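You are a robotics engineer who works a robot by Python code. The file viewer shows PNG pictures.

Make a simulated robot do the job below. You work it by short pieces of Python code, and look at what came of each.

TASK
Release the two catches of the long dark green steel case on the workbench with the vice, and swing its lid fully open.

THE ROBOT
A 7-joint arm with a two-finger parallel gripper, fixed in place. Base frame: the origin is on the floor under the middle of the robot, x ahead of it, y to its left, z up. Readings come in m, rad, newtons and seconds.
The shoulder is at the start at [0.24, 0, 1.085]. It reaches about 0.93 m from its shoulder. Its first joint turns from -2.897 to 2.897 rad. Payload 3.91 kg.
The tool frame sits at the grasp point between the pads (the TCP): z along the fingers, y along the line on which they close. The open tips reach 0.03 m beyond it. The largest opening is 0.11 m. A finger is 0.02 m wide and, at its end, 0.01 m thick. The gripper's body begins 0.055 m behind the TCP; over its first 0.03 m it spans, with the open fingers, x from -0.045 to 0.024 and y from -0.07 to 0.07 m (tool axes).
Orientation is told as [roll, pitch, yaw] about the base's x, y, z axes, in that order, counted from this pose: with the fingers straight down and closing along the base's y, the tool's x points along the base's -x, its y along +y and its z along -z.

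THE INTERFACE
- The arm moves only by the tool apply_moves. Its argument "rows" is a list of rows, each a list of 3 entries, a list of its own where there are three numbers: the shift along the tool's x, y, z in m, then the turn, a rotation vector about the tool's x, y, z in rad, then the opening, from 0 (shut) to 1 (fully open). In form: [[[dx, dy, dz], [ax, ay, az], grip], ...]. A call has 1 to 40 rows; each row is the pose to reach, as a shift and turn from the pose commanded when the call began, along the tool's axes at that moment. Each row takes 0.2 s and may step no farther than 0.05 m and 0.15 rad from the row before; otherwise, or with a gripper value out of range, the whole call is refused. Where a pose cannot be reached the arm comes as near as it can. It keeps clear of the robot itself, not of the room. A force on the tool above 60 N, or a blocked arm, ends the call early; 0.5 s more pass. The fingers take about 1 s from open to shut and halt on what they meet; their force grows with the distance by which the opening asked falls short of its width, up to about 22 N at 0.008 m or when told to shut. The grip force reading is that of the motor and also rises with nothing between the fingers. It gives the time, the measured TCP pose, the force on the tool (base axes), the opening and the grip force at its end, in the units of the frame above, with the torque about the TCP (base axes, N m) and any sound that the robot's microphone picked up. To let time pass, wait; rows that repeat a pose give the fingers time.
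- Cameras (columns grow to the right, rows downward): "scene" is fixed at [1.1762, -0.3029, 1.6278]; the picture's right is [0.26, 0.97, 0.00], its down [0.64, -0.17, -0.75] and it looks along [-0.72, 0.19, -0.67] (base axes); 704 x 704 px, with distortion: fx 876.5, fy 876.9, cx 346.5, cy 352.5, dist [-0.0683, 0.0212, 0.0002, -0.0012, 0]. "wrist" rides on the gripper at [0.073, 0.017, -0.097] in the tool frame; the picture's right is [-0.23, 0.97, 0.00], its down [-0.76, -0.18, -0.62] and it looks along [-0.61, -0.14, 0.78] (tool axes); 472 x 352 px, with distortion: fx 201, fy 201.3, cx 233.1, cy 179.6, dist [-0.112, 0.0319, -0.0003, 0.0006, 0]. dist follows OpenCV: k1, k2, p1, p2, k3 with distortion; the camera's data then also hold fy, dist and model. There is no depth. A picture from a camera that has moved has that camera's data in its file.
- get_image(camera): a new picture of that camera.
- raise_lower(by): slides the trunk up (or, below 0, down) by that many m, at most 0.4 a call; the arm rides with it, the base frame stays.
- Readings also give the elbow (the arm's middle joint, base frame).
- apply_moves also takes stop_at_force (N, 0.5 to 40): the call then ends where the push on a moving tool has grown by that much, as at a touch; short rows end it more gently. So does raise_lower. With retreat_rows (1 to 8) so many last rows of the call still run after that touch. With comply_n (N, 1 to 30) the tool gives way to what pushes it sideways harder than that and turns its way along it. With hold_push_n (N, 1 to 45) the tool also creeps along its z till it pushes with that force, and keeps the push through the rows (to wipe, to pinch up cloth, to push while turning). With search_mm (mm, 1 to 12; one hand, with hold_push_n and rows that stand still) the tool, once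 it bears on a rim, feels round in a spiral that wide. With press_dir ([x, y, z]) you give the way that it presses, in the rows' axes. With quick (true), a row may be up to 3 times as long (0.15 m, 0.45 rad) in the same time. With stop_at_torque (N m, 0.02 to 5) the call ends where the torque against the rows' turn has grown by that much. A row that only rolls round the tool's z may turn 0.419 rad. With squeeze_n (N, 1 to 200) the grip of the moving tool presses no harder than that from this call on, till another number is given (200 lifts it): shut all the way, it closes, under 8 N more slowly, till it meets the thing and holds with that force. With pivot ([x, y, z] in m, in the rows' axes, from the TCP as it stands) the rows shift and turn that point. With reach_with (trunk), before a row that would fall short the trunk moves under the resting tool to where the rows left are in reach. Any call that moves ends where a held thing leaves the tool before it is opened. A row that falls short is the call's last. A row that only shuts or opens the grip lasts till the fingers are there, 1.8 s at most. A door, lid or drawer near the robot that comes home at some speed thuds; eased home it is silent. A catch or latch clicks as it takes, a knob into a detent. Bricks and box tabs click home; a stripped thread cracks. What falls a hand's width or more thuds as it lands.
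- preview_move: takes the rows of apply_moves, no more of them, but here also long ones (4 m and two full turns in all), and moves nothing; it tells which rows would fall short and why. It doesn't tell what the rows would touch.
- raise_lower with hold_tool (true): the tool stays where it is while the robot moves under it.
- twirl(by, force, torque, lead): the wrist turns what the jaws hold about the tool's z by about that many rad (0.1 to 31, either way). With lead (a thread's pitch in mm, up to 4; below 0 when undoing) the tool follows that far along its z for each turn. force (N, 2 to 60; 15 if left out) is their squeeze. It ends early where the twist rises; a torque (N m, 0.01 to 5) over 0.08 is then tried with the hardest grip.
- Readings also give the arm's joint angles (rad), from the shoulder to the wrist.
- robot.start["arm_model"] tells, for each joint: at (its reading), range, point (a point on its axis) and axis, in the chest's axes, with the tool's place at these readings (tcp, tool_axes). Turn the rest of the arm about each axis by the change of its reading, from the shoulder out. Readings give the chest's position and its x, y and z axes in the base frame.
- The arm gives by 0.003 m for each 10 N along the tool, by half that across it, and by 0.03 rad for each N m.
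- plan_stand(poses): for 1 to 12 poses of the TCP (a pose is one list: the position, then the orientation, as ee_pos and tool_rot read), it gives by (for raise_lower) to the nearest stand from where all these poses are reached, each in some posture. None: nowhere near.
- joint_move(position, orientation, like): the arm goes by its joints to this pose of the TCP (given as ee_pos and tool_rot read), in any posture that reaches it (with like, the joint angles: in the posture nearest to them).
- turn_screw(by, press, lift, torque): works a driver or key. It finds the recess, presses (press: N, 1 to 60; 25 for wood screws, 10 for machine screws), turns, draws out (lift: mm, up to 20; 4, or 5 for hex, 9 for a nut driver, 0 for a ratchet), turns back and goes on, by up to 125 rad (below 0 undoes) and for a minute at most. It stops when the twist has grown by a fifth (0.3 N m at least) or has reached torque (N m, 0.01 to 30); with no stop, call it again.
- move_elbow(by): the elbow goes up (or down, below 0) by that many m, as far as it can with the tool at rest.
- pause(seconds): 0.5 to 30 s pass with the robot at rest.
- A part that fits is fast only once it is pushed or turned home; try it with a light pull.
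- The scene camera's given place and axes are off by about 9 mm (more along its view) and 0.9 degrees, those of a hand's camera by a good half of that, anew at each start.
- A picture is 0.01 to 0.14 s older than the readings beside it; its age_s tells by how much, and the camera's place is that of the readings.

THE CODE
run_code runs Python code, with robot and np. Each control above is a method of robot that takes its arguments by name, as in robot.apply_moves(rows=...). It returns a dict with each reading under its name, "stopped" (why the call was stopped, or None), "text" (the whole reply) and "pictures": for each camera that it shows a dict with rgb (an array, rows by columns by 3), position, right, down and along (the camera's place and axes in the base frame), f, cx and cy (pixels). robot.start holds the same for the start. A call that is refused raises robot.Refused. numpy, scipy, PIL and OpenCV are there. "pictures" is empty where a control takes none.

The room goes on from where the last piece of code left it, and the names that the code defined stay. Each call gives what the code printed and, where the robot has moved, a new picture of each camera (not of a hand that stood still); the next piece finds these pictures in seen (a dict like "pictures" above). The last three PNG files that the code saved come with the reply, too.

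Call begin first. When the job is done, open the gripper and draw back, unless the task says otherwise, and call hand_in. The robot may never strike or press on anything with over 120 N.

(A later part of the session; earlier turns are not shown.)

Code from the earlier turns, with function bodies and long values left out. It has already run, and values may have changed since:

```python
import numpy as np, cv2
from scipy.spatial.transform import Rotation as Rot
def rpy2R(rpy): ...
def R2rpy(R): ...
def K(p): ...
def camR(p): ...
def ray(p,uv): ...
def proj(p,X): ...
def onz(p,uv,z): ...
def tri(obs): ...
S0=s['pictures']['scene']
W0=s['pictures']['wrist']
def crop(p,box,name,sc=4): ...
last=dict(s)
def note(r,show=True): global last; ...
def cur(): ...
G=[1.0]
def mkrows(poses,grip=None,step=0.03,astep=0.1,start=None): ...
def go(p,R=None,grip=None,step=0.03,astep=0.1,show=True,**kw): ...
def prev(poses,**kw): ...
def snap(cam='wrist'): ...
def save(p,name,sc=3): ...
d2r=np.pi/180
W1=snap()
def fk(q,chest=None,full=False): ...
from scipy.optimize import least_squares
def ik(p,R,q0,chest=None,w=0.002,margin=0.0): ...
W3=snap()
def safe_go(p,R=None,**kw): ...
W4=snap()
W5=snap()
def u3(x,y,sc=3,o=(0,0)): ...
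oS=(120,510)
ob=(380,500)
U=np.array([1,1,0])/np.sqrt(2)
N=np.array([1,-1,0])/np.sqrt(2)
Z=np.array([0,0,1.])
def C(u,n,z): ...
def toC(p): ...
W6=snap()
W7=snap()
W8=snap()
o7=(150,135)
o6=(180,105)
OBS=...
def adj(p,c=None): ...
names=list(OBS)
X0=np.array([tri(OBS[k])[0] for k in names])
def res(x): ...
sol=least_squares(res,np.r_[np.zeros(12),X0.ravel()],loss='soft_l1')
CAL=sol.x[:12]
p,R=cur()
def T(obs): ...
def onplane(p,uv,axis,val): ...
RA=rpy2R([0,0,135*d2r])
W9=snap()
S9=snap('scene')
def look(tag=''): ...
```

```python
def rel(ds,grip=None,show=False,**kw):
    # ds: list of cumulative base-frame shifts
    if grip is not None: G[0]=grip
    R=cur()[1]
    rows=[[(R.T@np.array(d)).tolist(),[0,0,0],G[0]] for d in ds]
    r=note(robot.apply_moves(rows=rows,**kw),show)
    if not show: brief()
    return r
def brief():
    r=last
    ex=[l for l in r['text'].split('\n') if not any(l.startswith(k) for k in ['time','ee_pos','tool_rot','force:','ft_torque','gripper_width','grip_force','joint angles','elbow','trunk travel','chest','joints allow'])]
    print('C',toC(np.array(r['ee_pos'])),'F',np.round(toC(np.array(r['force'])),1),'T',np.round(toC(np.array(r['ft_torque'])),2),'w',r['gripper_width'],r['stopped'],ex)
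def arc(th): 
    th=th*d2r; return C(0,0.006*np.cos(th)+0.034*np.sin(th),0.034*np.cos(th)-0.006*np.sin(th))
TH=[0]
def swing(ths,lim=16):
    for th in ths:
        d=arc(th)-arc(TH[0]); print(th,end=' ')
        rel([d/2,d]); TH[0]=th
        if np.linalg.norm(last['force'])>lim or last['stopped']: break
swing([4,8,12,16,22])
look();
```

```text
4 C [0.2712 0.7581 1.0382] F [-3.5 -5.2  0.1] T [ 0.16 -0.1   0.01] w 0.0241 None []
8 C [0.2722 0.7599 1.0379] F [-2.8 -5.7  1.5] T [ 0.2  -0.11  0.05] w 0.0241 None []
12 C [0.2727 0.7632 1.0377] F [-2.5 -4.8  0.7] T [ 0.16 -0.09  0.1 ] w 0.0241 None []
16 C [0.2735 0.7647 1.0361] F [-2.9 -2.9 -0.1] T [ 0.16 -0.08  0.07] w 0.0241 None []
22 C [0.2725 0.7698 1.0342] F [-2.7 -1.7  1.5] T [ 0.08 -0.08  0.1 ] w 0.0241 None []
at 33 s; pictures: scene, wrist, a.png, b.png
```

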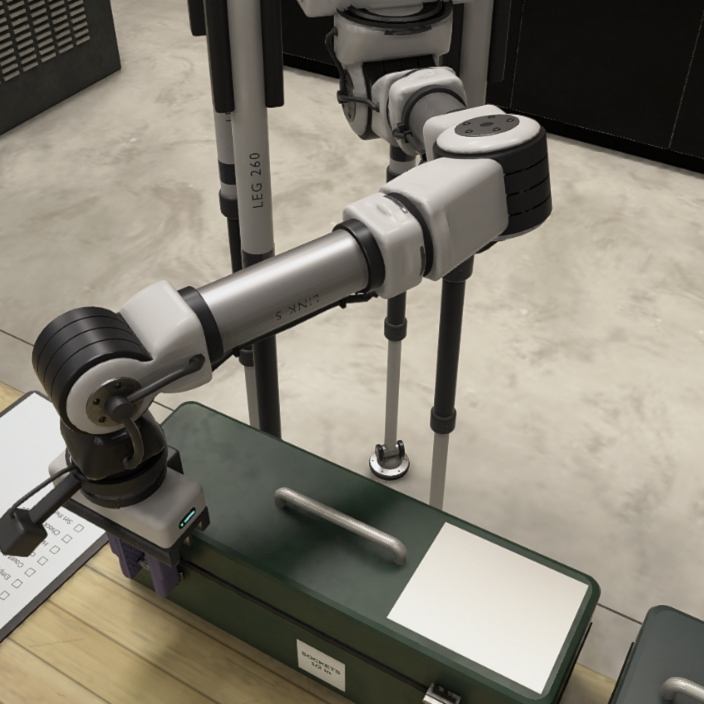

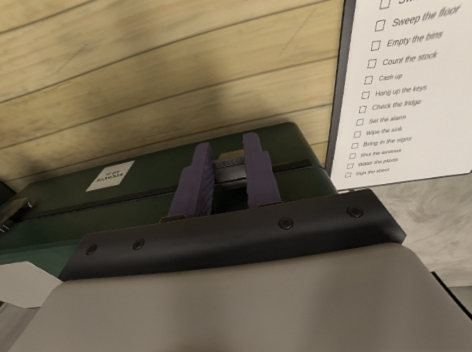

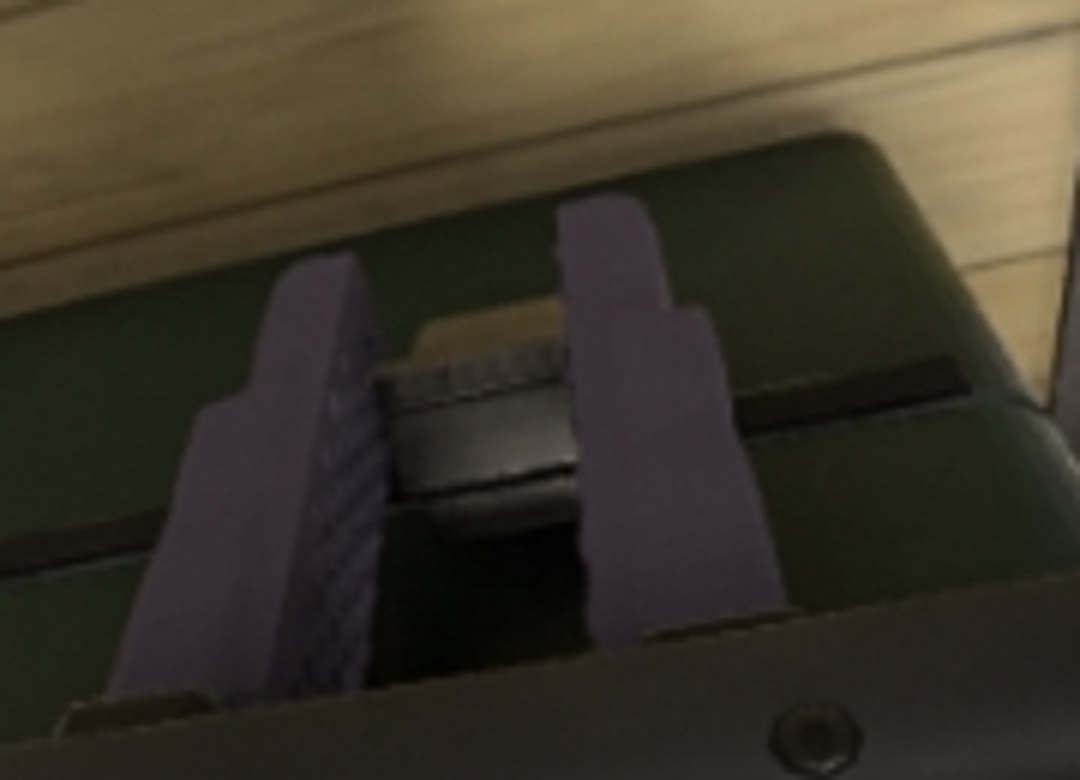

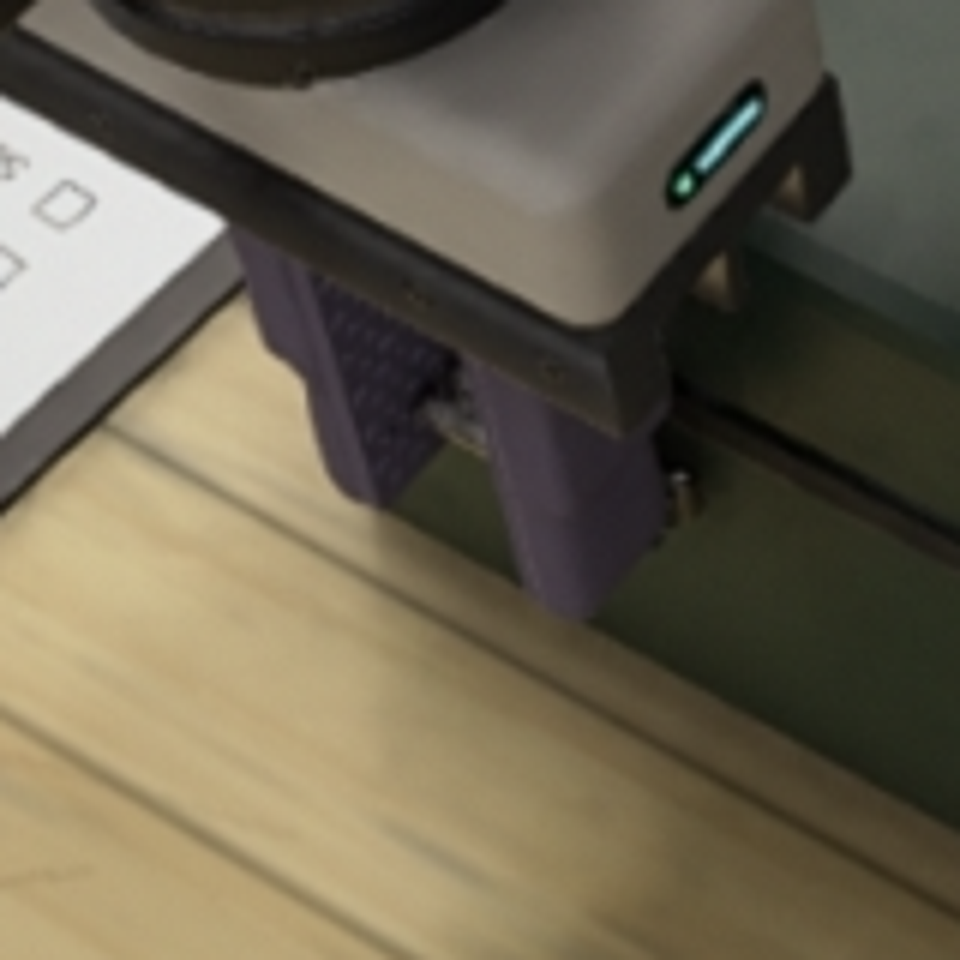

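```python
swing([30,38,46,54,62,70],lim=10)
look();
```

```text
30 C [0.2729 0.7739 1.0318] F [-1.8 -0.4  1.7] T [ 0.06 -0.06  0.07] w 0.0241 None []
38 C [0.2737 0.777  1.0294] F [-2.5  0.2  1.9] T [ 0.07 -0.08  0.14] w 0.0241 None []
46 C [0.2721 0.7785 1.0267] F [-3.  -0.1  3. ] T [ 0.06 -0.08  0.05] w 0.0241 None []
54 C [0.2729 0.7829 1.0217] F [-3.5  1.3  3.7] T [0.08 0.02 0.14] w 0.0238 None []
62 C [0.2724 0.7852 1.0179] F [-2.6  2.6  3.8] T [ 0.05 -0.05  0.11] w 0.0238 None []
70 C [0.2721 0.7866 1.0126] F [-1.6  3.5  4.9] T [ 0.06 -0.04  0.07] w 0.0238 None []
at 37 s; pictures: scene, wrist, a.png, b.png
```

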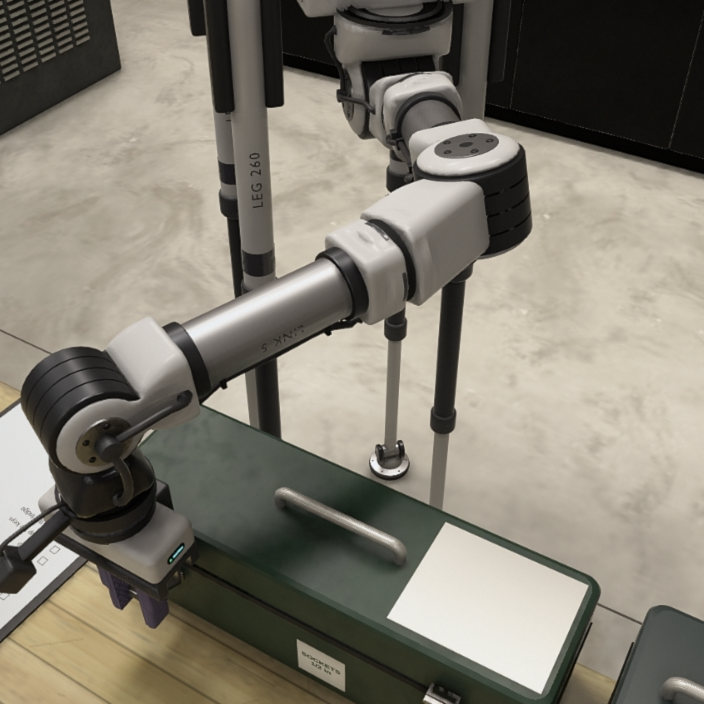

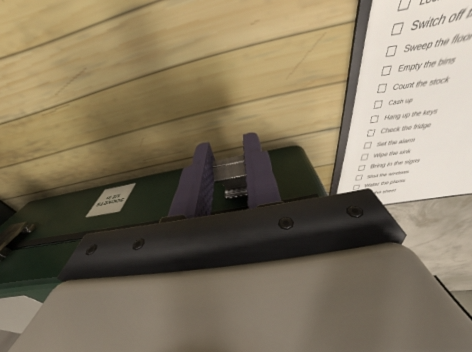

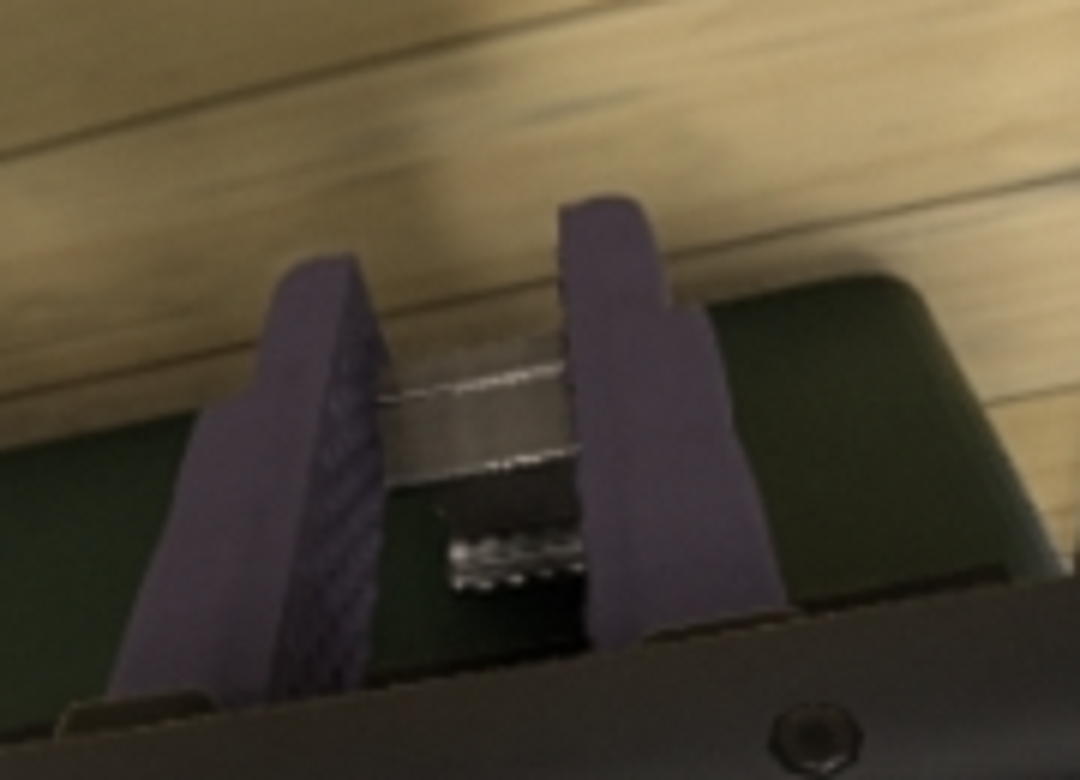

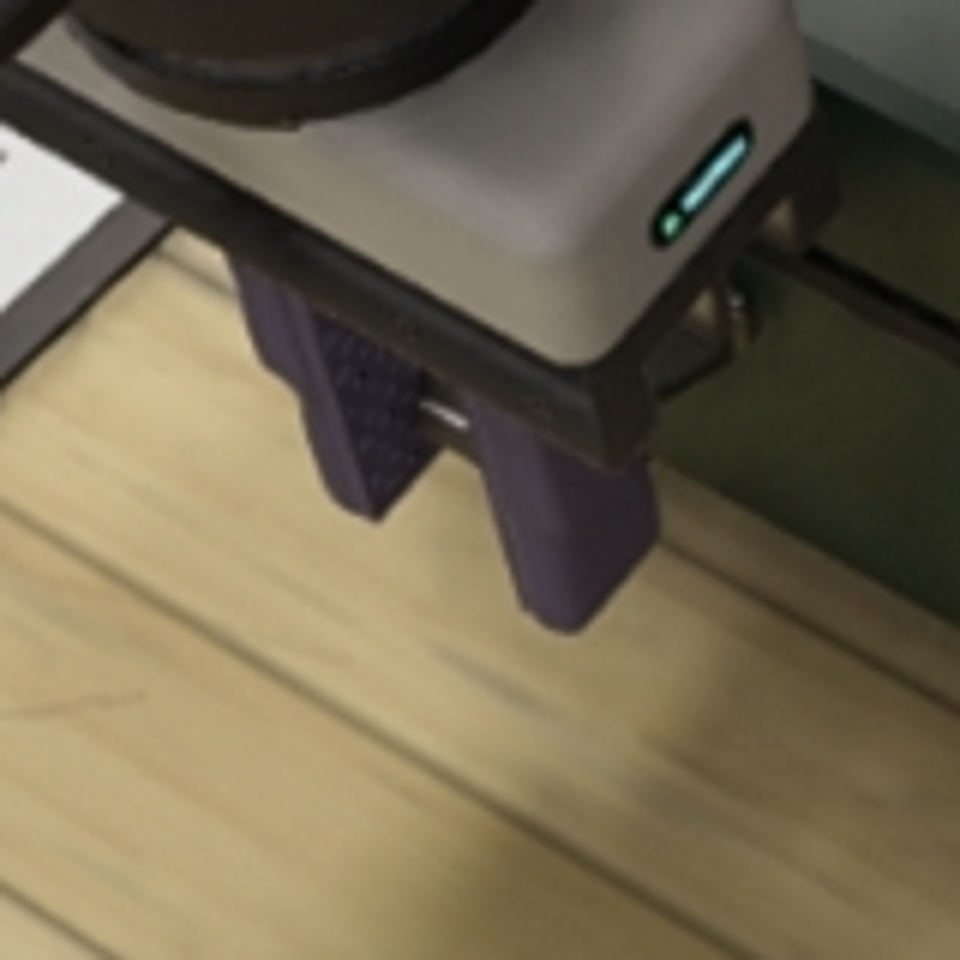

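```python
rel([[0,0,0]]*3,grip=0.45)
go(C(0.273,0.79,1.10),RA,step=0.015); brief()
Wa=snap();Sa=snap('scene');crop(Sa,(80,490,240,650),'a.png',6)
prev([(C(0.529,0.765,1.10),RA),(C(0.529,0.757,1.038),RA),(C(0.529,0.787,1.012),RA)])
```

```text
C [0.272  0.7867 1.0126] F [0.6 0.3 0. ] T [ 0.02 -0.01  0.  ] w 0.05 None ['mean force: [-0.07, -0.04, 0.04]']
t 40.5 pos [0.7521, -0.3654, 1.0987] rot [0.001, 0.002, 2.355] F [0.5, -0.5, 0.4] T [0.01, 0.0, 0.0] w 0.05 gf 0.0 stop None q [0.033, 1.883, 1.653, 1.143, 1.253, 1.627, -0.387]
   >> joints allow a turn about the tool's z of: [3.316, -2.793]
C [0.2734 0.7902 1.0987] F [0.  0.7 0.4] T [0.01 0.01 0.  ] w 0.05 None []
every row is in reach
at 40 s; pictures: scene, wrist, a.png
```

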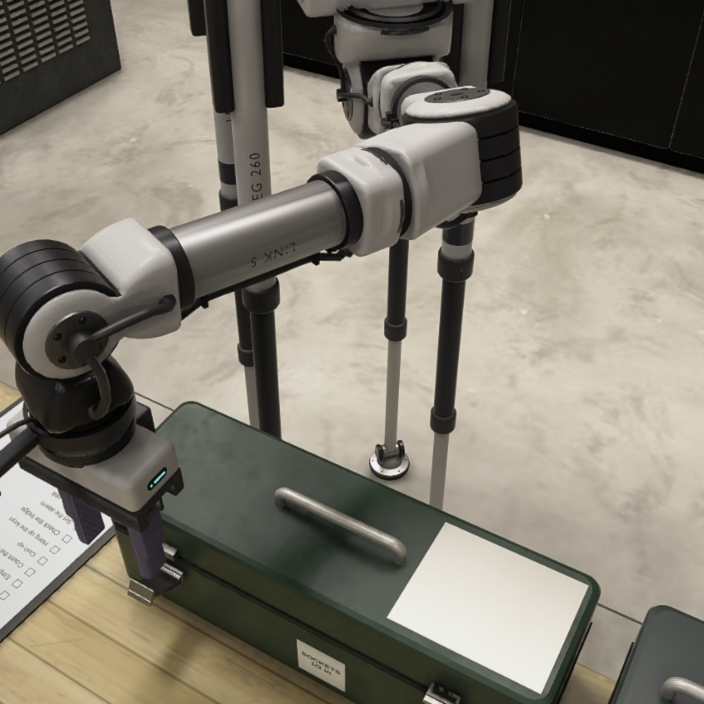

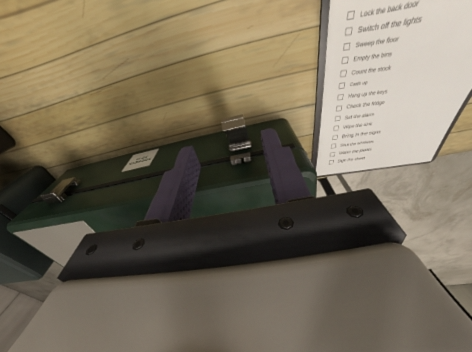

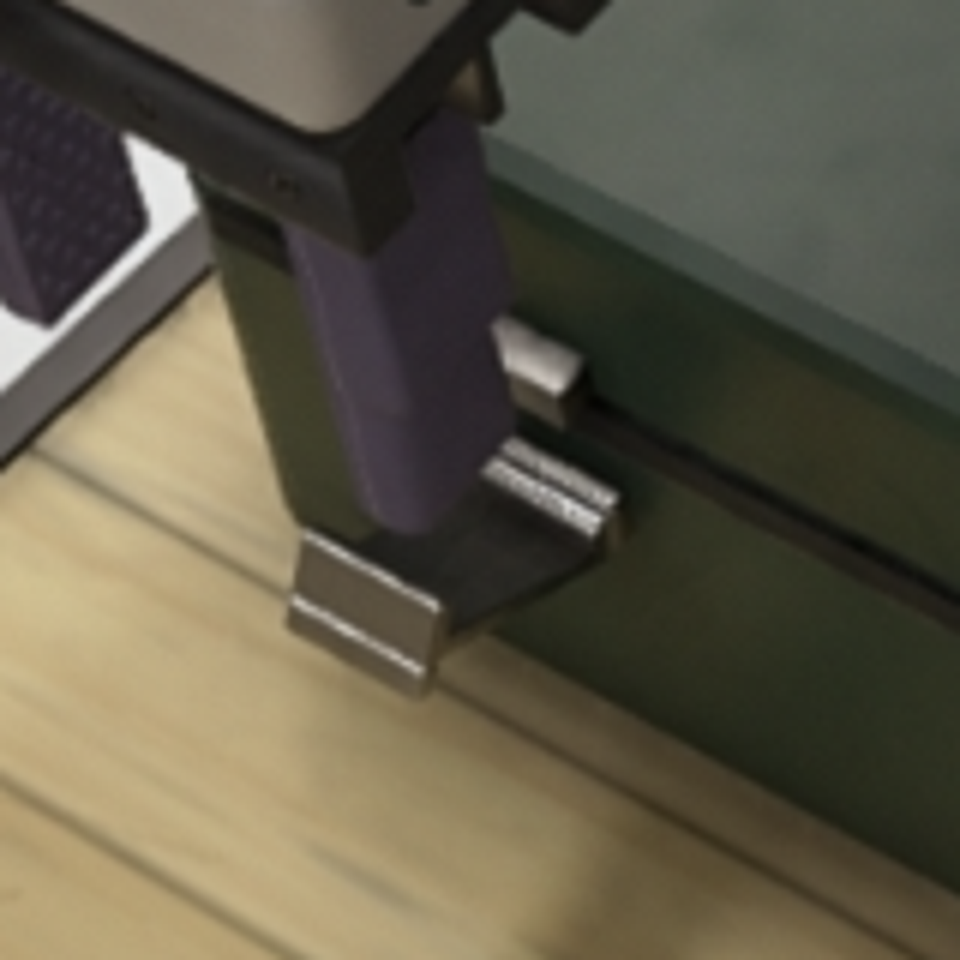

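```python
print('black bottom corner',T([(W3,u3(588,468)),(W4,u3(322,318))]), onplane(W4,u3(322,318),2,0.912),onplane(W4,u3(150,20),2,0.912))
print('black top corner',T([(W3,u3(595,588)),(W4,u3(165,425))]))
print('small case corner',onplane(W4,u3(362,380),2,0.912))
safe_go(C(0.45,0.775,1.13),RA,step=0.02)
Wb=snap(); save(Wb,'a.png')
```

```text
black bottom corner (array([0.6289, 0.8141, 0.944 ]), [0.0003, 0.0003]) [0.6515 0.8092 0.912 ] [0.648  0.9831 0.912 ]
black top corner (array([0.6477, 0.8105, 1.0798]), [0.0005, 0.0005])
small case corner [0.6484 0.7581 0.912 ]
t 42.7 pos [0.8655, -0.2292, 1.1308] rot [-0.004, -0.002, 2.357] F [1.1, -0.3, 0.4] T [-0.03, 0.0, 0.03] w 0.05 gf 0.1 stop None q [-0.073, 1.885, 1.66, 0.829, 1.285, 1.721, 0.024]
   >> joints allow a turn about the tool's z of: [2.967, -3.142]
at 43 s; pictures: scene, wrist, a.png
```

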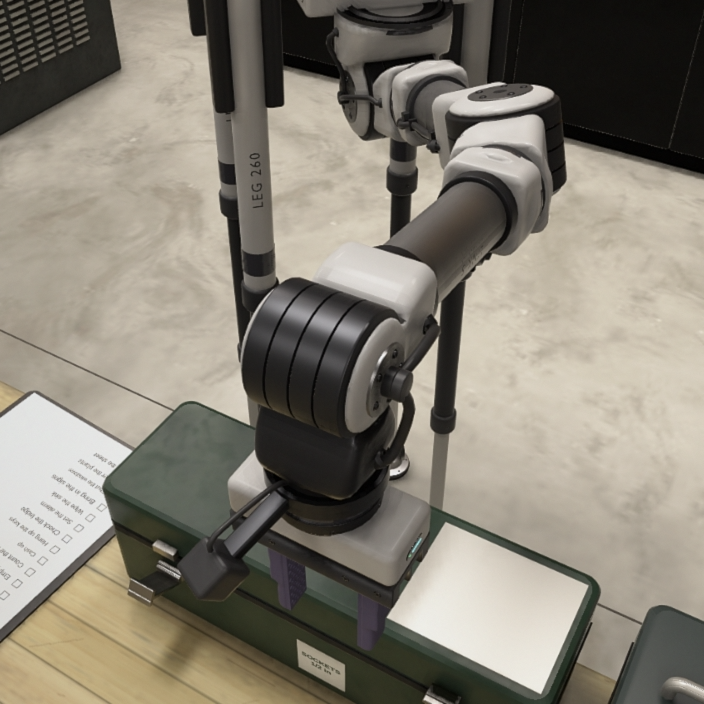

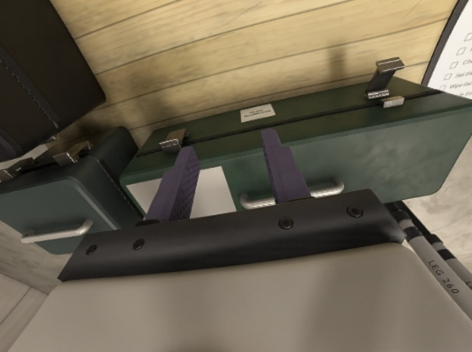

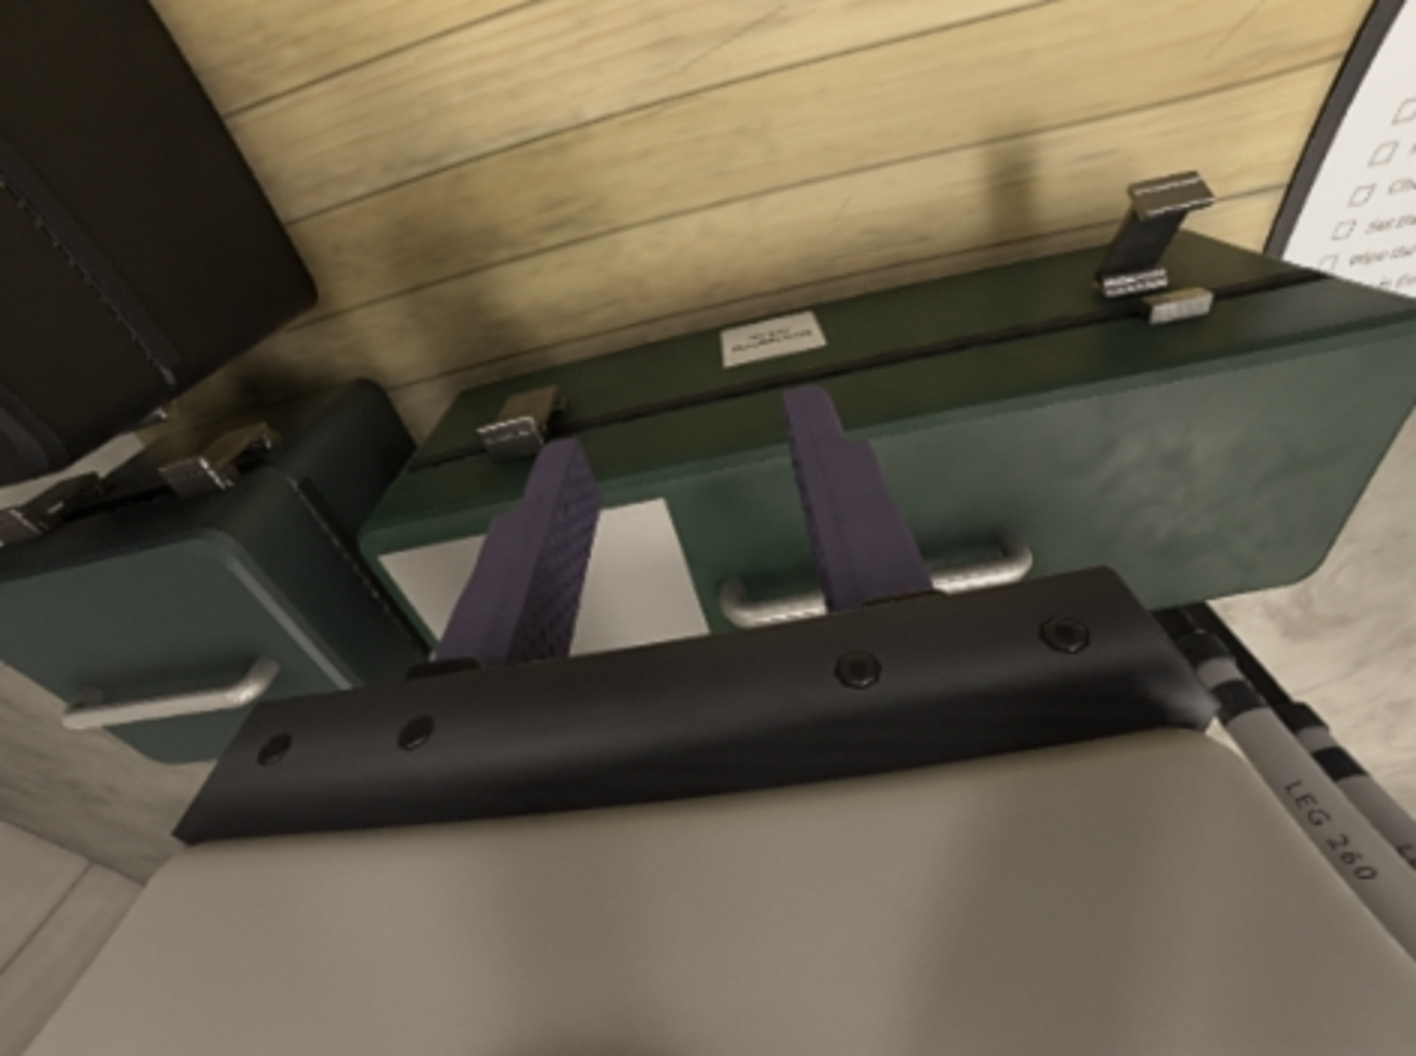

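```python
safe_go(C(0.529,0.765,1.10),RA,step=0.02)
go(C(0.529,0.757,1.073),RA,step=0.008); brief()
w,s_=look()
print(onplane(w,u3(*np.array([465,280]),7,(150,100)),2,1.019))
```

```text
t 44.2 pos [0.9171, -0.167, 1.0992] rot [-0.004, -0.002, 2.355] F [-0.2, -0.2, 0.4] T [0.05, -0.03, 0.02] w 0.05 gf 0.1 stop None q [-0.049, 1.815, 1.702, 0.579, 1.333, 1.707, 0.257]
   >> joints allow a turn about the tool's z of: [2.618, -3.316]
t 45.3 pos [0.9081, -0.1603, 1.0725] rot [0.001, 0.001, 2.356] F [-0.7, -0.4, -0.1] T [0.01, -0.03, 0.01] w 0.05 gf 0.1 stop None q [-0.14, 1.794, 1.693, 0.745, 1.328, 1.651, 0.183]
   >> joints allow a turn about the tool's z of: [2.793, -3.142]
C [0.5288 0.7555 1.0725] F [-0.8 -0.2 -0.1] T [-0.01  0.03  0.01] w 0.05 None []
[0.5399 0.7568 1.019 ]
at 45 s; pictures: scene, wrist, a.png, b.png
```

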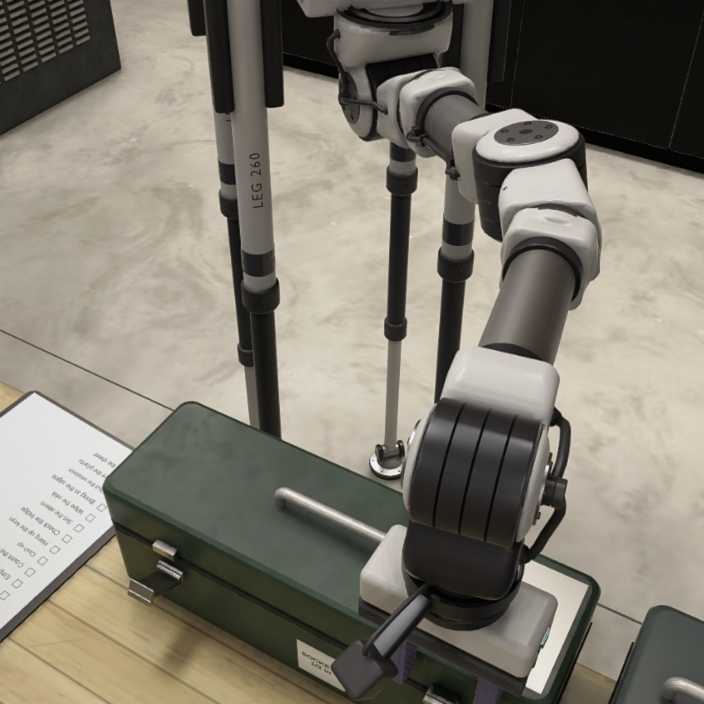

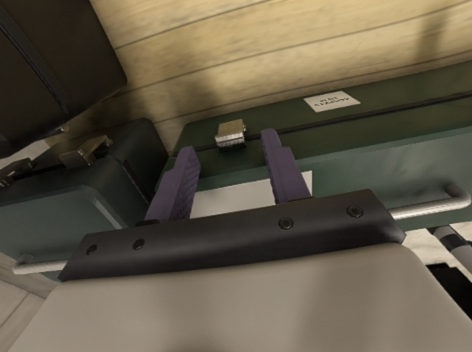

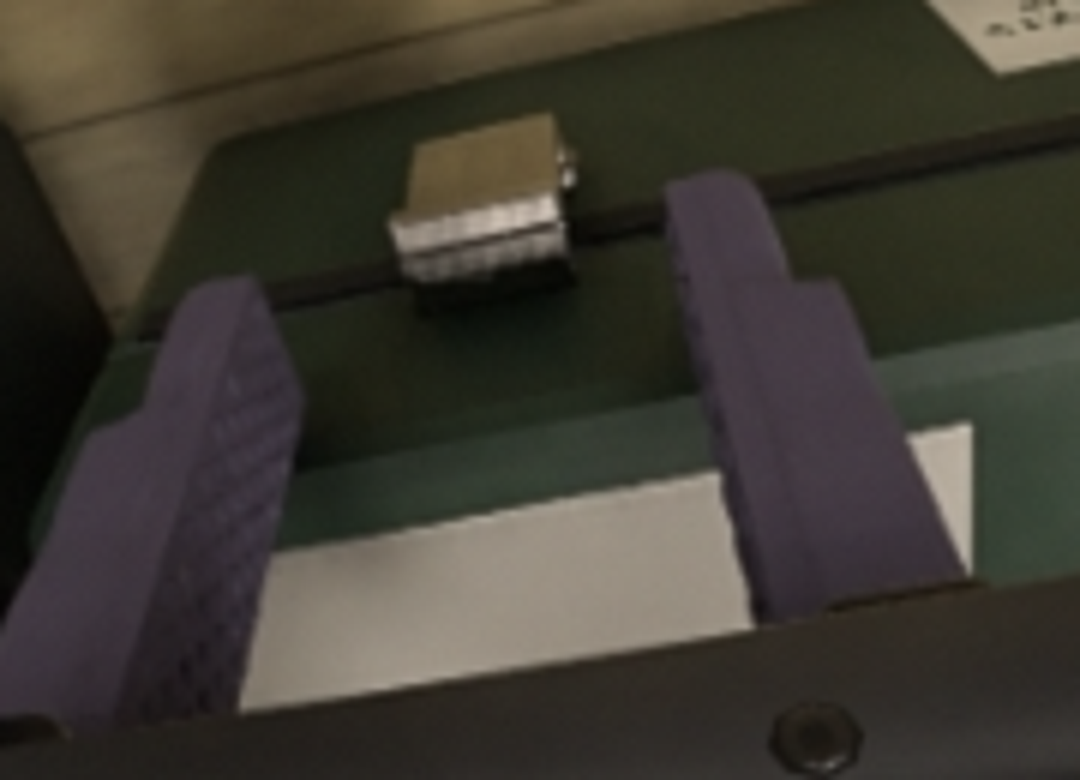

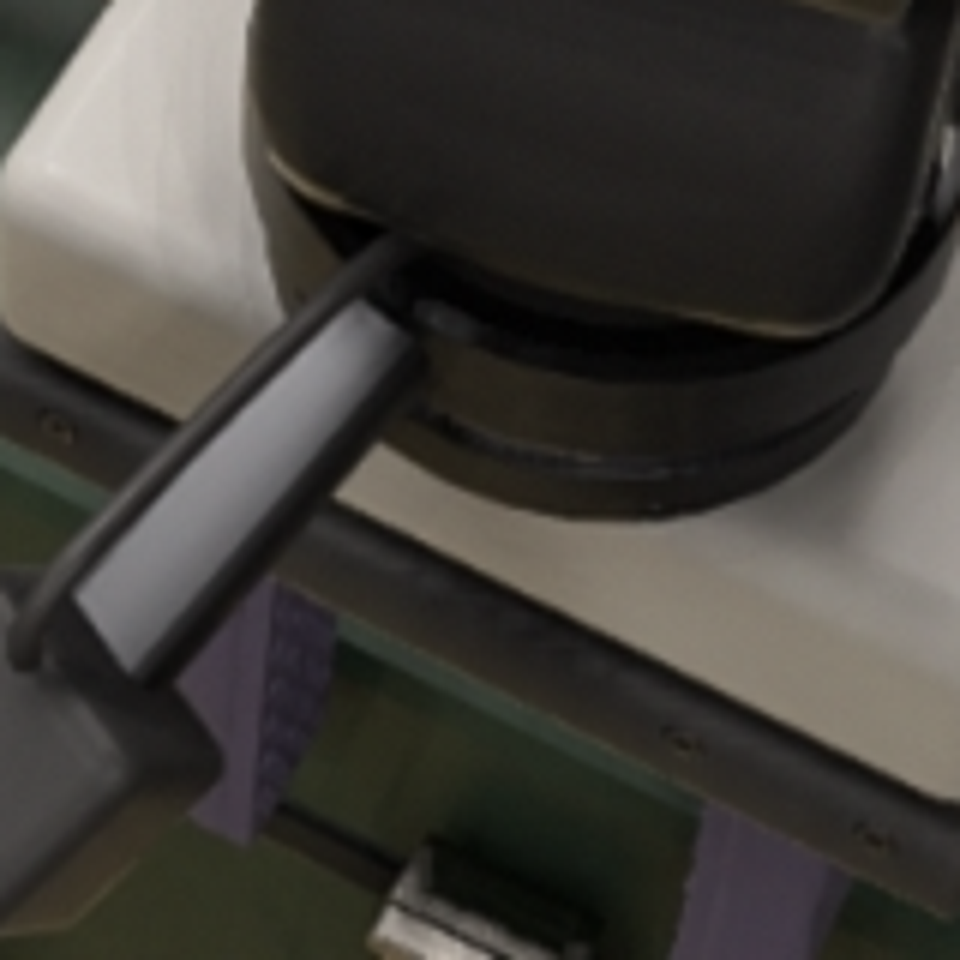

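```python
go(C(0.528,0.757,1.038),RA,step=0.005,stop_at_force=4,show=False);brief()
if last['stopped'] is None:
    rel([[0,0,0]]*3,grip=0.0,squeeze_n=12)
    note(robot.pause(seconds=0.5),False);brief()
    if 0.02<last['gripper_width']<0.027:
        TH[0]=0; swing([4,8,12,16,22,30,38,46,54,62],lim=12)
look();
```

```text
C [0.5278 0.7567 1.0401] F [-0.4 -0.6  1.1] T [ 0.    0.   -0.05] w 0.05 None []
C [0.5287 0.757  1.0394] F [4.4 1.3 0.3] T [ 0.03 -0.03 -0.07] w 0.0238 None ['mean force: [1.01, 0.38, -0.02]']
C [0.5287 0.757  1.0394] F [ 3.8  1.6 -0.6] T [ 0.01 -0.01 -0.03] w 0.0238 None ['mean force: [4.17, 1.33, 0.62]']
4 C [0.5287 0.7577 1.0392] F [-0.2 -3.2  1.8] T [ 0.16 -0.04  0.04] w 0.0236 None []
8 C [0.5289 0.7601 1.0399] F [ 0.4 -5.4  3.3] T [0.17 0.   0.02] w 0.0236 None []
12 C [0.5293 0.7623 1.0381] F [ 2.  -4.   3.1] T [0.11 0.01 0.05] w 0.0236 None []
16 C [0.5285 0.7659 1.0368] F [-0.1 -1.6  2.4] T [ 0.11 -0.01  0.06] w 0.0236 None []
22 C [0.5282 0.77   1.0357] F [ 1.3 -2.5  1.7] T [0.11 0.09 0.02] w 0.0236 None []
30 C [0.5281 0.7733 1.0326] F [ 3.  -1.6  3.2] T [ 0.11 -0.04  0.02] w 0.0236 None []
38 C [0.5282 0.7775 1.0293] F [2.4 0.3 3.7] T [ 0.07 -0.01 -0.02] w 0.0236 None []
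46 C [0.5283 0.7796 1.0254] F [4.3 1.5 3.2] T [ 0.07  0.04 -0.01] w 0.0239 None []
54 C [0.5277 0.7824 1.0218] F [ 3.4 -0.1  3. ] T [ 0.1  -0.   -0.03] w 0.024 None []
62 C [0.5287 0.7844 1.0173] F [3.9 1.8 2.8] T [ 0.04 -0.03 -0.01] w 0.024 None []
at 58 s; pictures: scene, wrist, a.png, b.png
```

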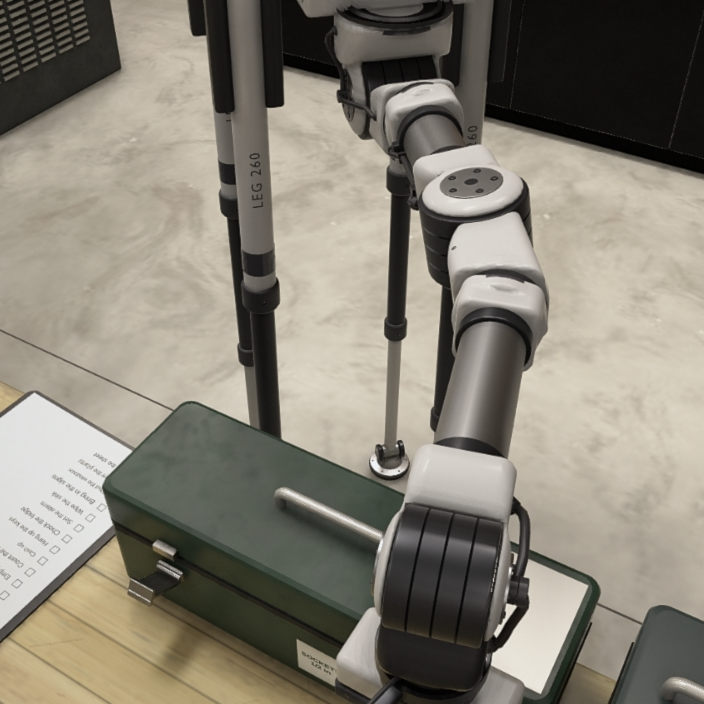

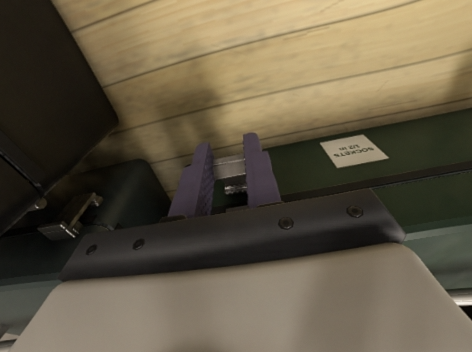

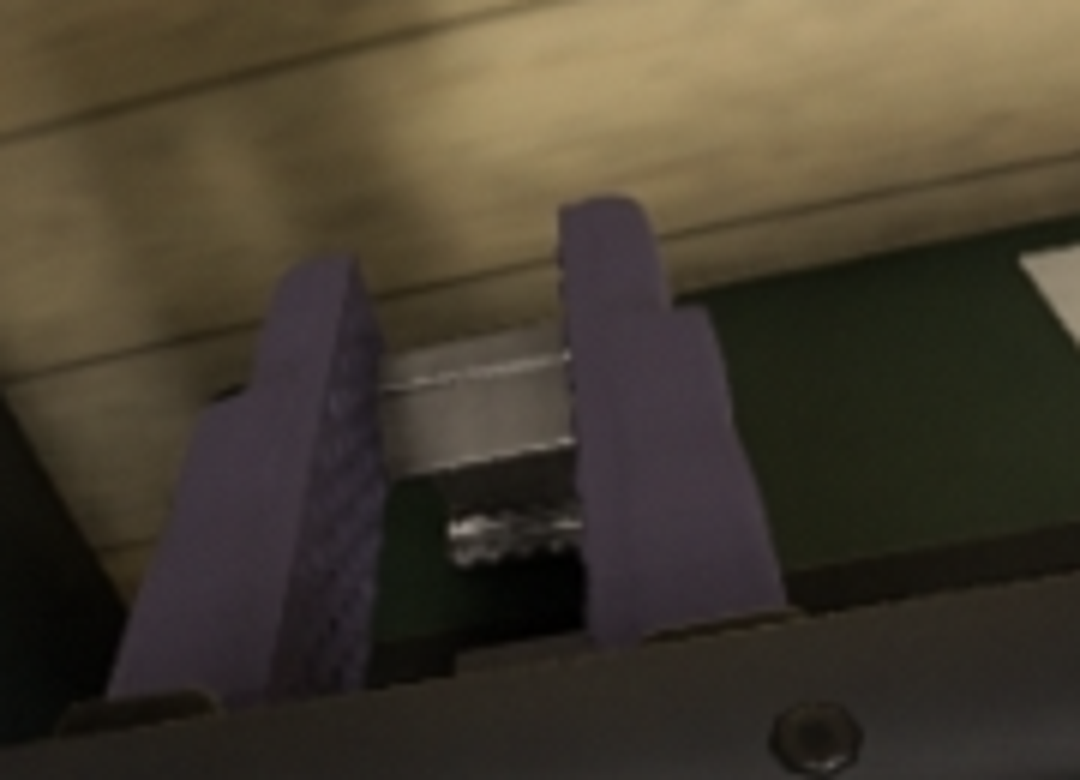

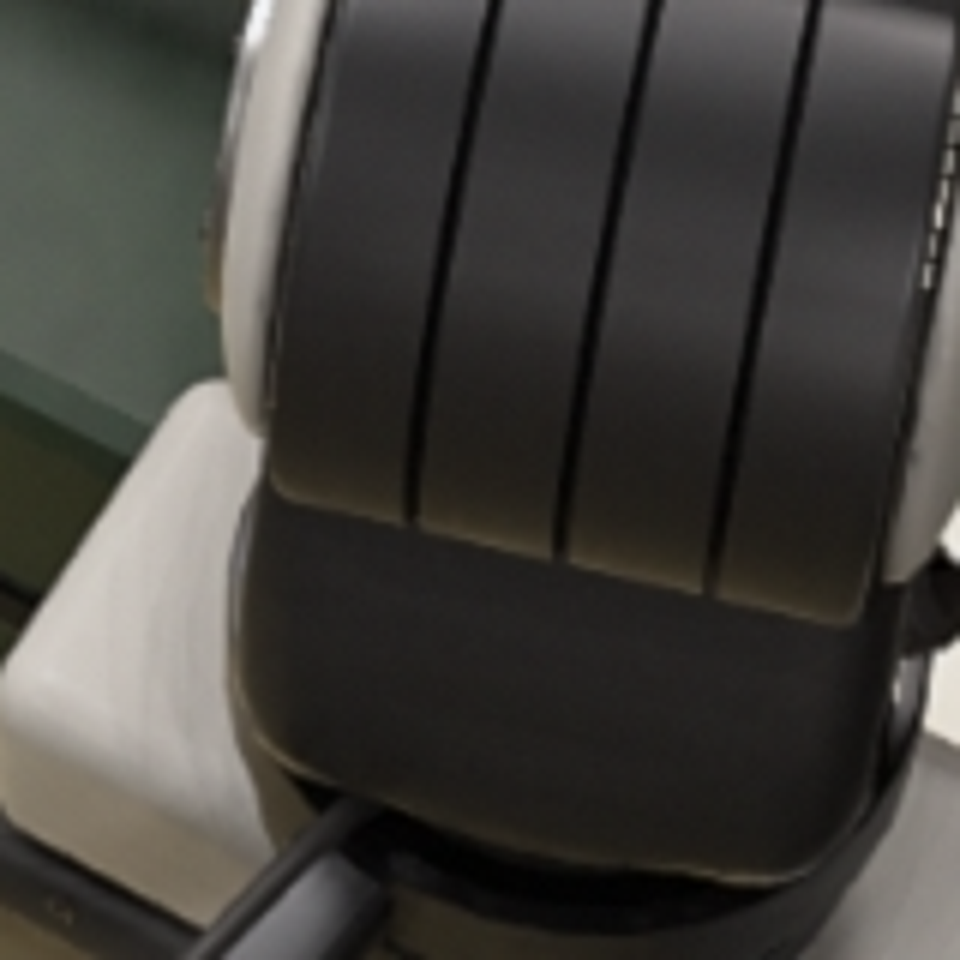

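```python
swing([70],lim=12)
rel([[0,0,0]]*3,grip=0.45)
go(C(0.529,0.785,1.12),RA,step=0.015,show=False); brief()
Wc=snap(); save(Wc,'a.png')
H=np.array([0.614,1.008])
def lidpose(th,p0,R0_,H=H):
    # rotate about the hinge, opening by th degrees
    ax=np.cross(N,Z)
    Q=Rot.from_rotvec(ax*th*d2r).as_matrix(); h=C(0,H[0],H[1])
    return h+Q@(p0-h),Q@R0_
print(toC(lidpose(90,C(0.4,0.68,1.065),RA)[0]))
chest=np.array(last['chest position'])
for yaw in (45,225):
  for dz in (0,-0.1):
    q=np.array(last['joint angles']); q[6]=1.5 if yaw==45 else -1.6
    print('yaw',yaw,'dz',dz)
    for th in range(0,131,10):
        p,R=lidpose(th,C(0.4,0.68,1.088),rpy2R([0,0,yaw*d2r]))
        q,e=ik(p,R,q,chest+dz*Z,margin=0.05)
        if th%20==0: print(th,np.round(q,2),round(e,4),'elbow',toC(fk(q,chest+dz*Z,True)[2][3]))
```

```text
70 C [0.529  0.7857 1.0143] F [3.5 0.9 7.3] T [ 0.07 -0.01 -0.01] w 0.0239 None []
C [0.529  0.7857 1.0144] F [-0.8  0.6  0.3] T [-0.01  0.   -0.01] w 0.05 None ['mean force: [-0.18, 0.37, 0.05]']
C [0.5271 0.7826 1.0961] F [-0.1  0.4  0. ] T [-0.02  0.02  0.01] w 0.05 None ['out of reach, approached as far as the arm can: row 7 (row 7: the arm is stretched; short by 0.007 m and 0.0 rad)']
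[0.4   0.557 1.074]
yaw 45 dz 0
0 [-0.41  1.81  1.5   1.5   1.34  1.66  1.25] 0.0 elbow [0.482  0.33   1.2533]
20 [-0.68  1.75  1.36  1.86  1.49  1.4   1.14] 0.0 elbow [0.5169 0.2419 1.2367]
40 [-0.92  1.6   1.29  2.16  1.72  1.17  1.06] 0.0 elbow [0.5303 0.1543 1.1857]
60 [-1.15  1.35  1.34  2.39  2.02  0.94  1.05] 0.0 elbow [0.5111 0.0747 1.0956]
80 [-1.43  1.06  1.57  2.5   2.28  0.62  1.21] 0.0 elbow [0.4425 0.0106 0.9909]
100 [-1.67  0.96  1.92  2.45  2.41  0.09  1.39] 0.0 elbow [ 0.3778 -0.0317  0.9503]
120 [-1.7   0.89  2.15  2.25  2.54 -0.46  1.44] 0.0 elbow [ 0.356  -0.0249  0.9255]
yaw 45 dz -0.1
0 [-0.37  1.93  1.4   1.36  1.25  1.8   1.3 ] 0.0 elbow [0.4621 0.3364 1.1986]
20 [-0.64  1.86  1.21  1.72  1.35  1.54  1.19] 0.0 elbow [0.5024 0.2518 1.1819]
40 [-0.87  1.71  1.09  2.04  1.53  1.3   1.1 ] 0.0 elbow [0.5253 0.171  1.1316]
60 [-1.06  1.47  1.07  2.31  1.78  1.07  1.06] 0.0 elbow [0.524  0.1012 1.0462]
80 [-1.24  1.13  1.18  2.5   2.07  0.84  1.13] 0.0 elbow [0.4812 0.0522 0.9259]
100 [-1.5   0.83  1.5   2.52  2.1   0.44  1.51] 0.007 elbow [0.3946 0.021  0.8258]
120 [-1.98  0.36  1.97  2.43  1.33  0.44  2.67] 0.0001 elbow [0.2408 0.077  0.7243]
yaw 225 dz 0
0 [-0.41  1.81  1.5   1.5   1.34  1.66 -1.9 ] 0.0 elbow [0.4818 0.3299 1.2542]
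20 [-0.68  1.75  1.36  1.86  1.48  1.4  -2.  ] 0.0 elbow [0.5167 0.2416 1.2379]
40 [-0.92  1.6   1.29  2.16  1.72  1.16 -2.08] 0.0 elbow [0.5302 0.1539 1.1872]
60 [-1.16  1.35  1.35  2.39  2.02  0.93 -2.09] 0.0 elbow [0.5113 0.0743 1.0971]
80 [-1.43  1.06  1.57  2.5   2.28  0.62 -1.94] 0.0 elbow [0.443  0.0102 0.992 ]
100 [-1.67  0.96  1.92  2.45  2.41  0.09 -1.76] 0.0 elbow [ 0.378  -0.0317  0.9505]
120 [-1.7   0.89  2.15  2.25  2.54 -0.46 -1.7 ] 0.0 elbow [ 0.3557 -0.0249  0.9253]
yaw 225 dz -0.1
0 [-0.37  1.93  1.4   1.36  1.24  1.8  -1.84] 0.0 elbow [0.4618 0.3362 1.1997]
20 [-0.64  1.87  1.21  1.72  1.34  1.54 -1.95] 0.0 elbow [0.502  0.2512 1.1832]
40 [-0.87  1.71  1.09  2.04  1.52  1.3  -2.04] 0.0 elbow [0.5249 0.1702 1.1332]
60 [-1.07  1.47  1.07  2.31  1.78  1.07 -2.09] 0.0 elbow [0.5239 0.1002 1.0481]
80 [-1.25  1.14  1.19  2.5   2.07  0.83 -2.02] 0.0 elbow [0.4816 0.0512 0.9277]
100 [-1.5   0.84  1.5   2.52  2.1   0.43 -1.64] 0.007 elbow [0.3957 0.0198 0.8276]
120 [-1.98  0.36  1.97  2.43  1.34  0.44 -0.48] 0.0001 elbow [0.2407 0.0771 0.7243]
at 62 s; pictures: scene, wrist, a.png
```

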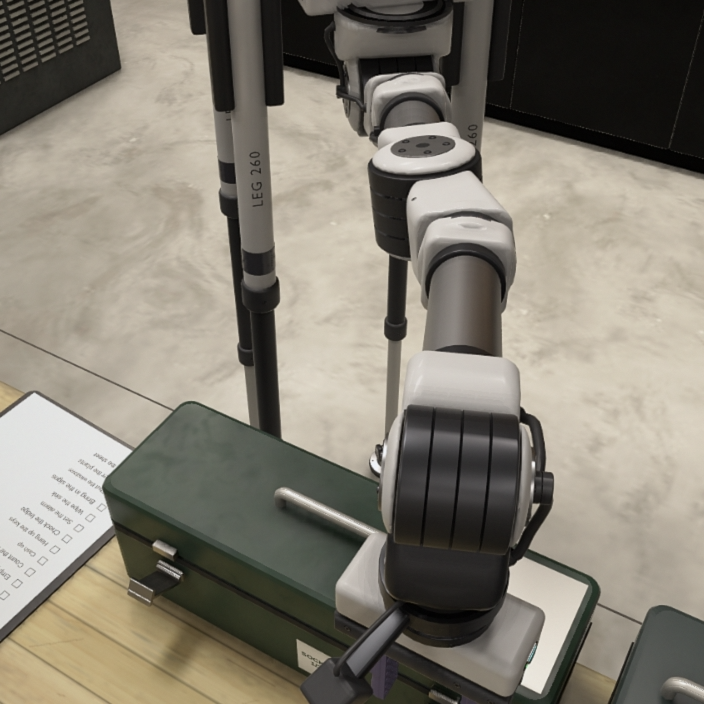

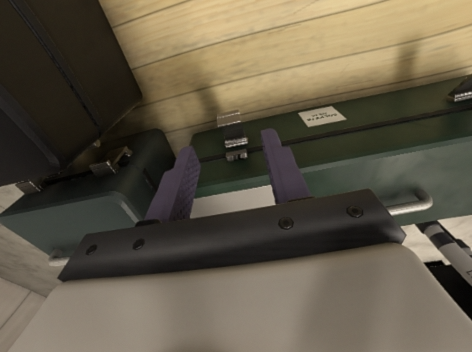

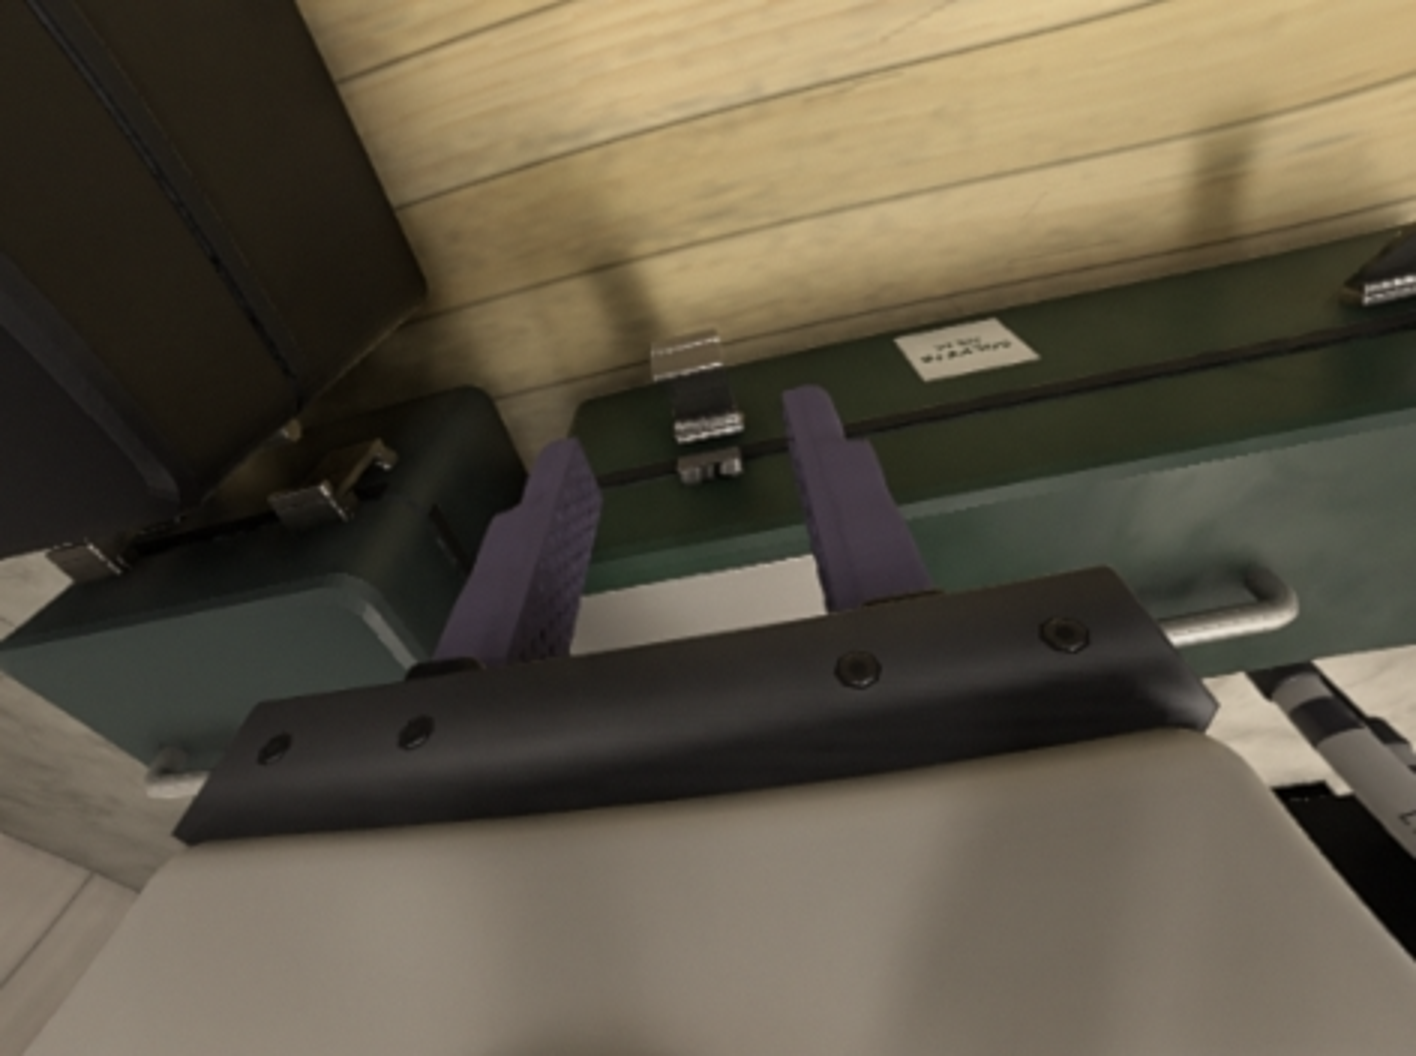

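```python
RH=rpy2R([0,0,45*d2r])
go(C(0.50,0.74,1.10),RA,step=0.02,show=False);brief()
safe_go(C(0.49,0.71,1.14),RA,step=0.02)
safe_go(C(0.49,0.69,1.14),RH,step=0.02,grip=0.0)
go(C(0.50,0.68,1.095),RH,step=0.01,show=False);brief()
Wd=snap(); Sd=snap('scene'); save(Wd,'a.png')
```

```text
C [0.4993 0.7407 1.1004] F [ 0.1 -0.8  0.3] T [ 0.01 -0.03 -0.01] w 0.05 None []
t 64.6 pos [0.8494, -0.1557, 1.139] rot [-0.002, 0.002, 2.356] F [-0.1, 0.2, 0.4] T [0.0, 0.0, -0.03] w 0.05 gf 0.1 stop None q [-0.314, 1.922, 1.609, 1.082, 1.244, 1.7, 0.003]
   >> joints allow a turn about the tool's z of: [2.967, -3.142]
t 68.3 pos [0.8349, -0.1399, 1.1403] rot [-0.001, 0.002, 0.785] F [-0.3, 0.4, 0.4] T [-0.03, -0.04, 0.0] w 0.0 gf 17.2 stop None q [-0.386, 1.862, 1.482, 1.182, 1.328, 1.759, 1.524]
   >> joints allow a turn about the tool's z of: [1.396, -4.538]
C [0.4996 0.6801 1.0947] F [ 0.2 -0.4 -1. ] T [ 0.04 -0.04  0.01] w 0.0 None []
at 70 s; pictures: scene, wrist, a.png
```

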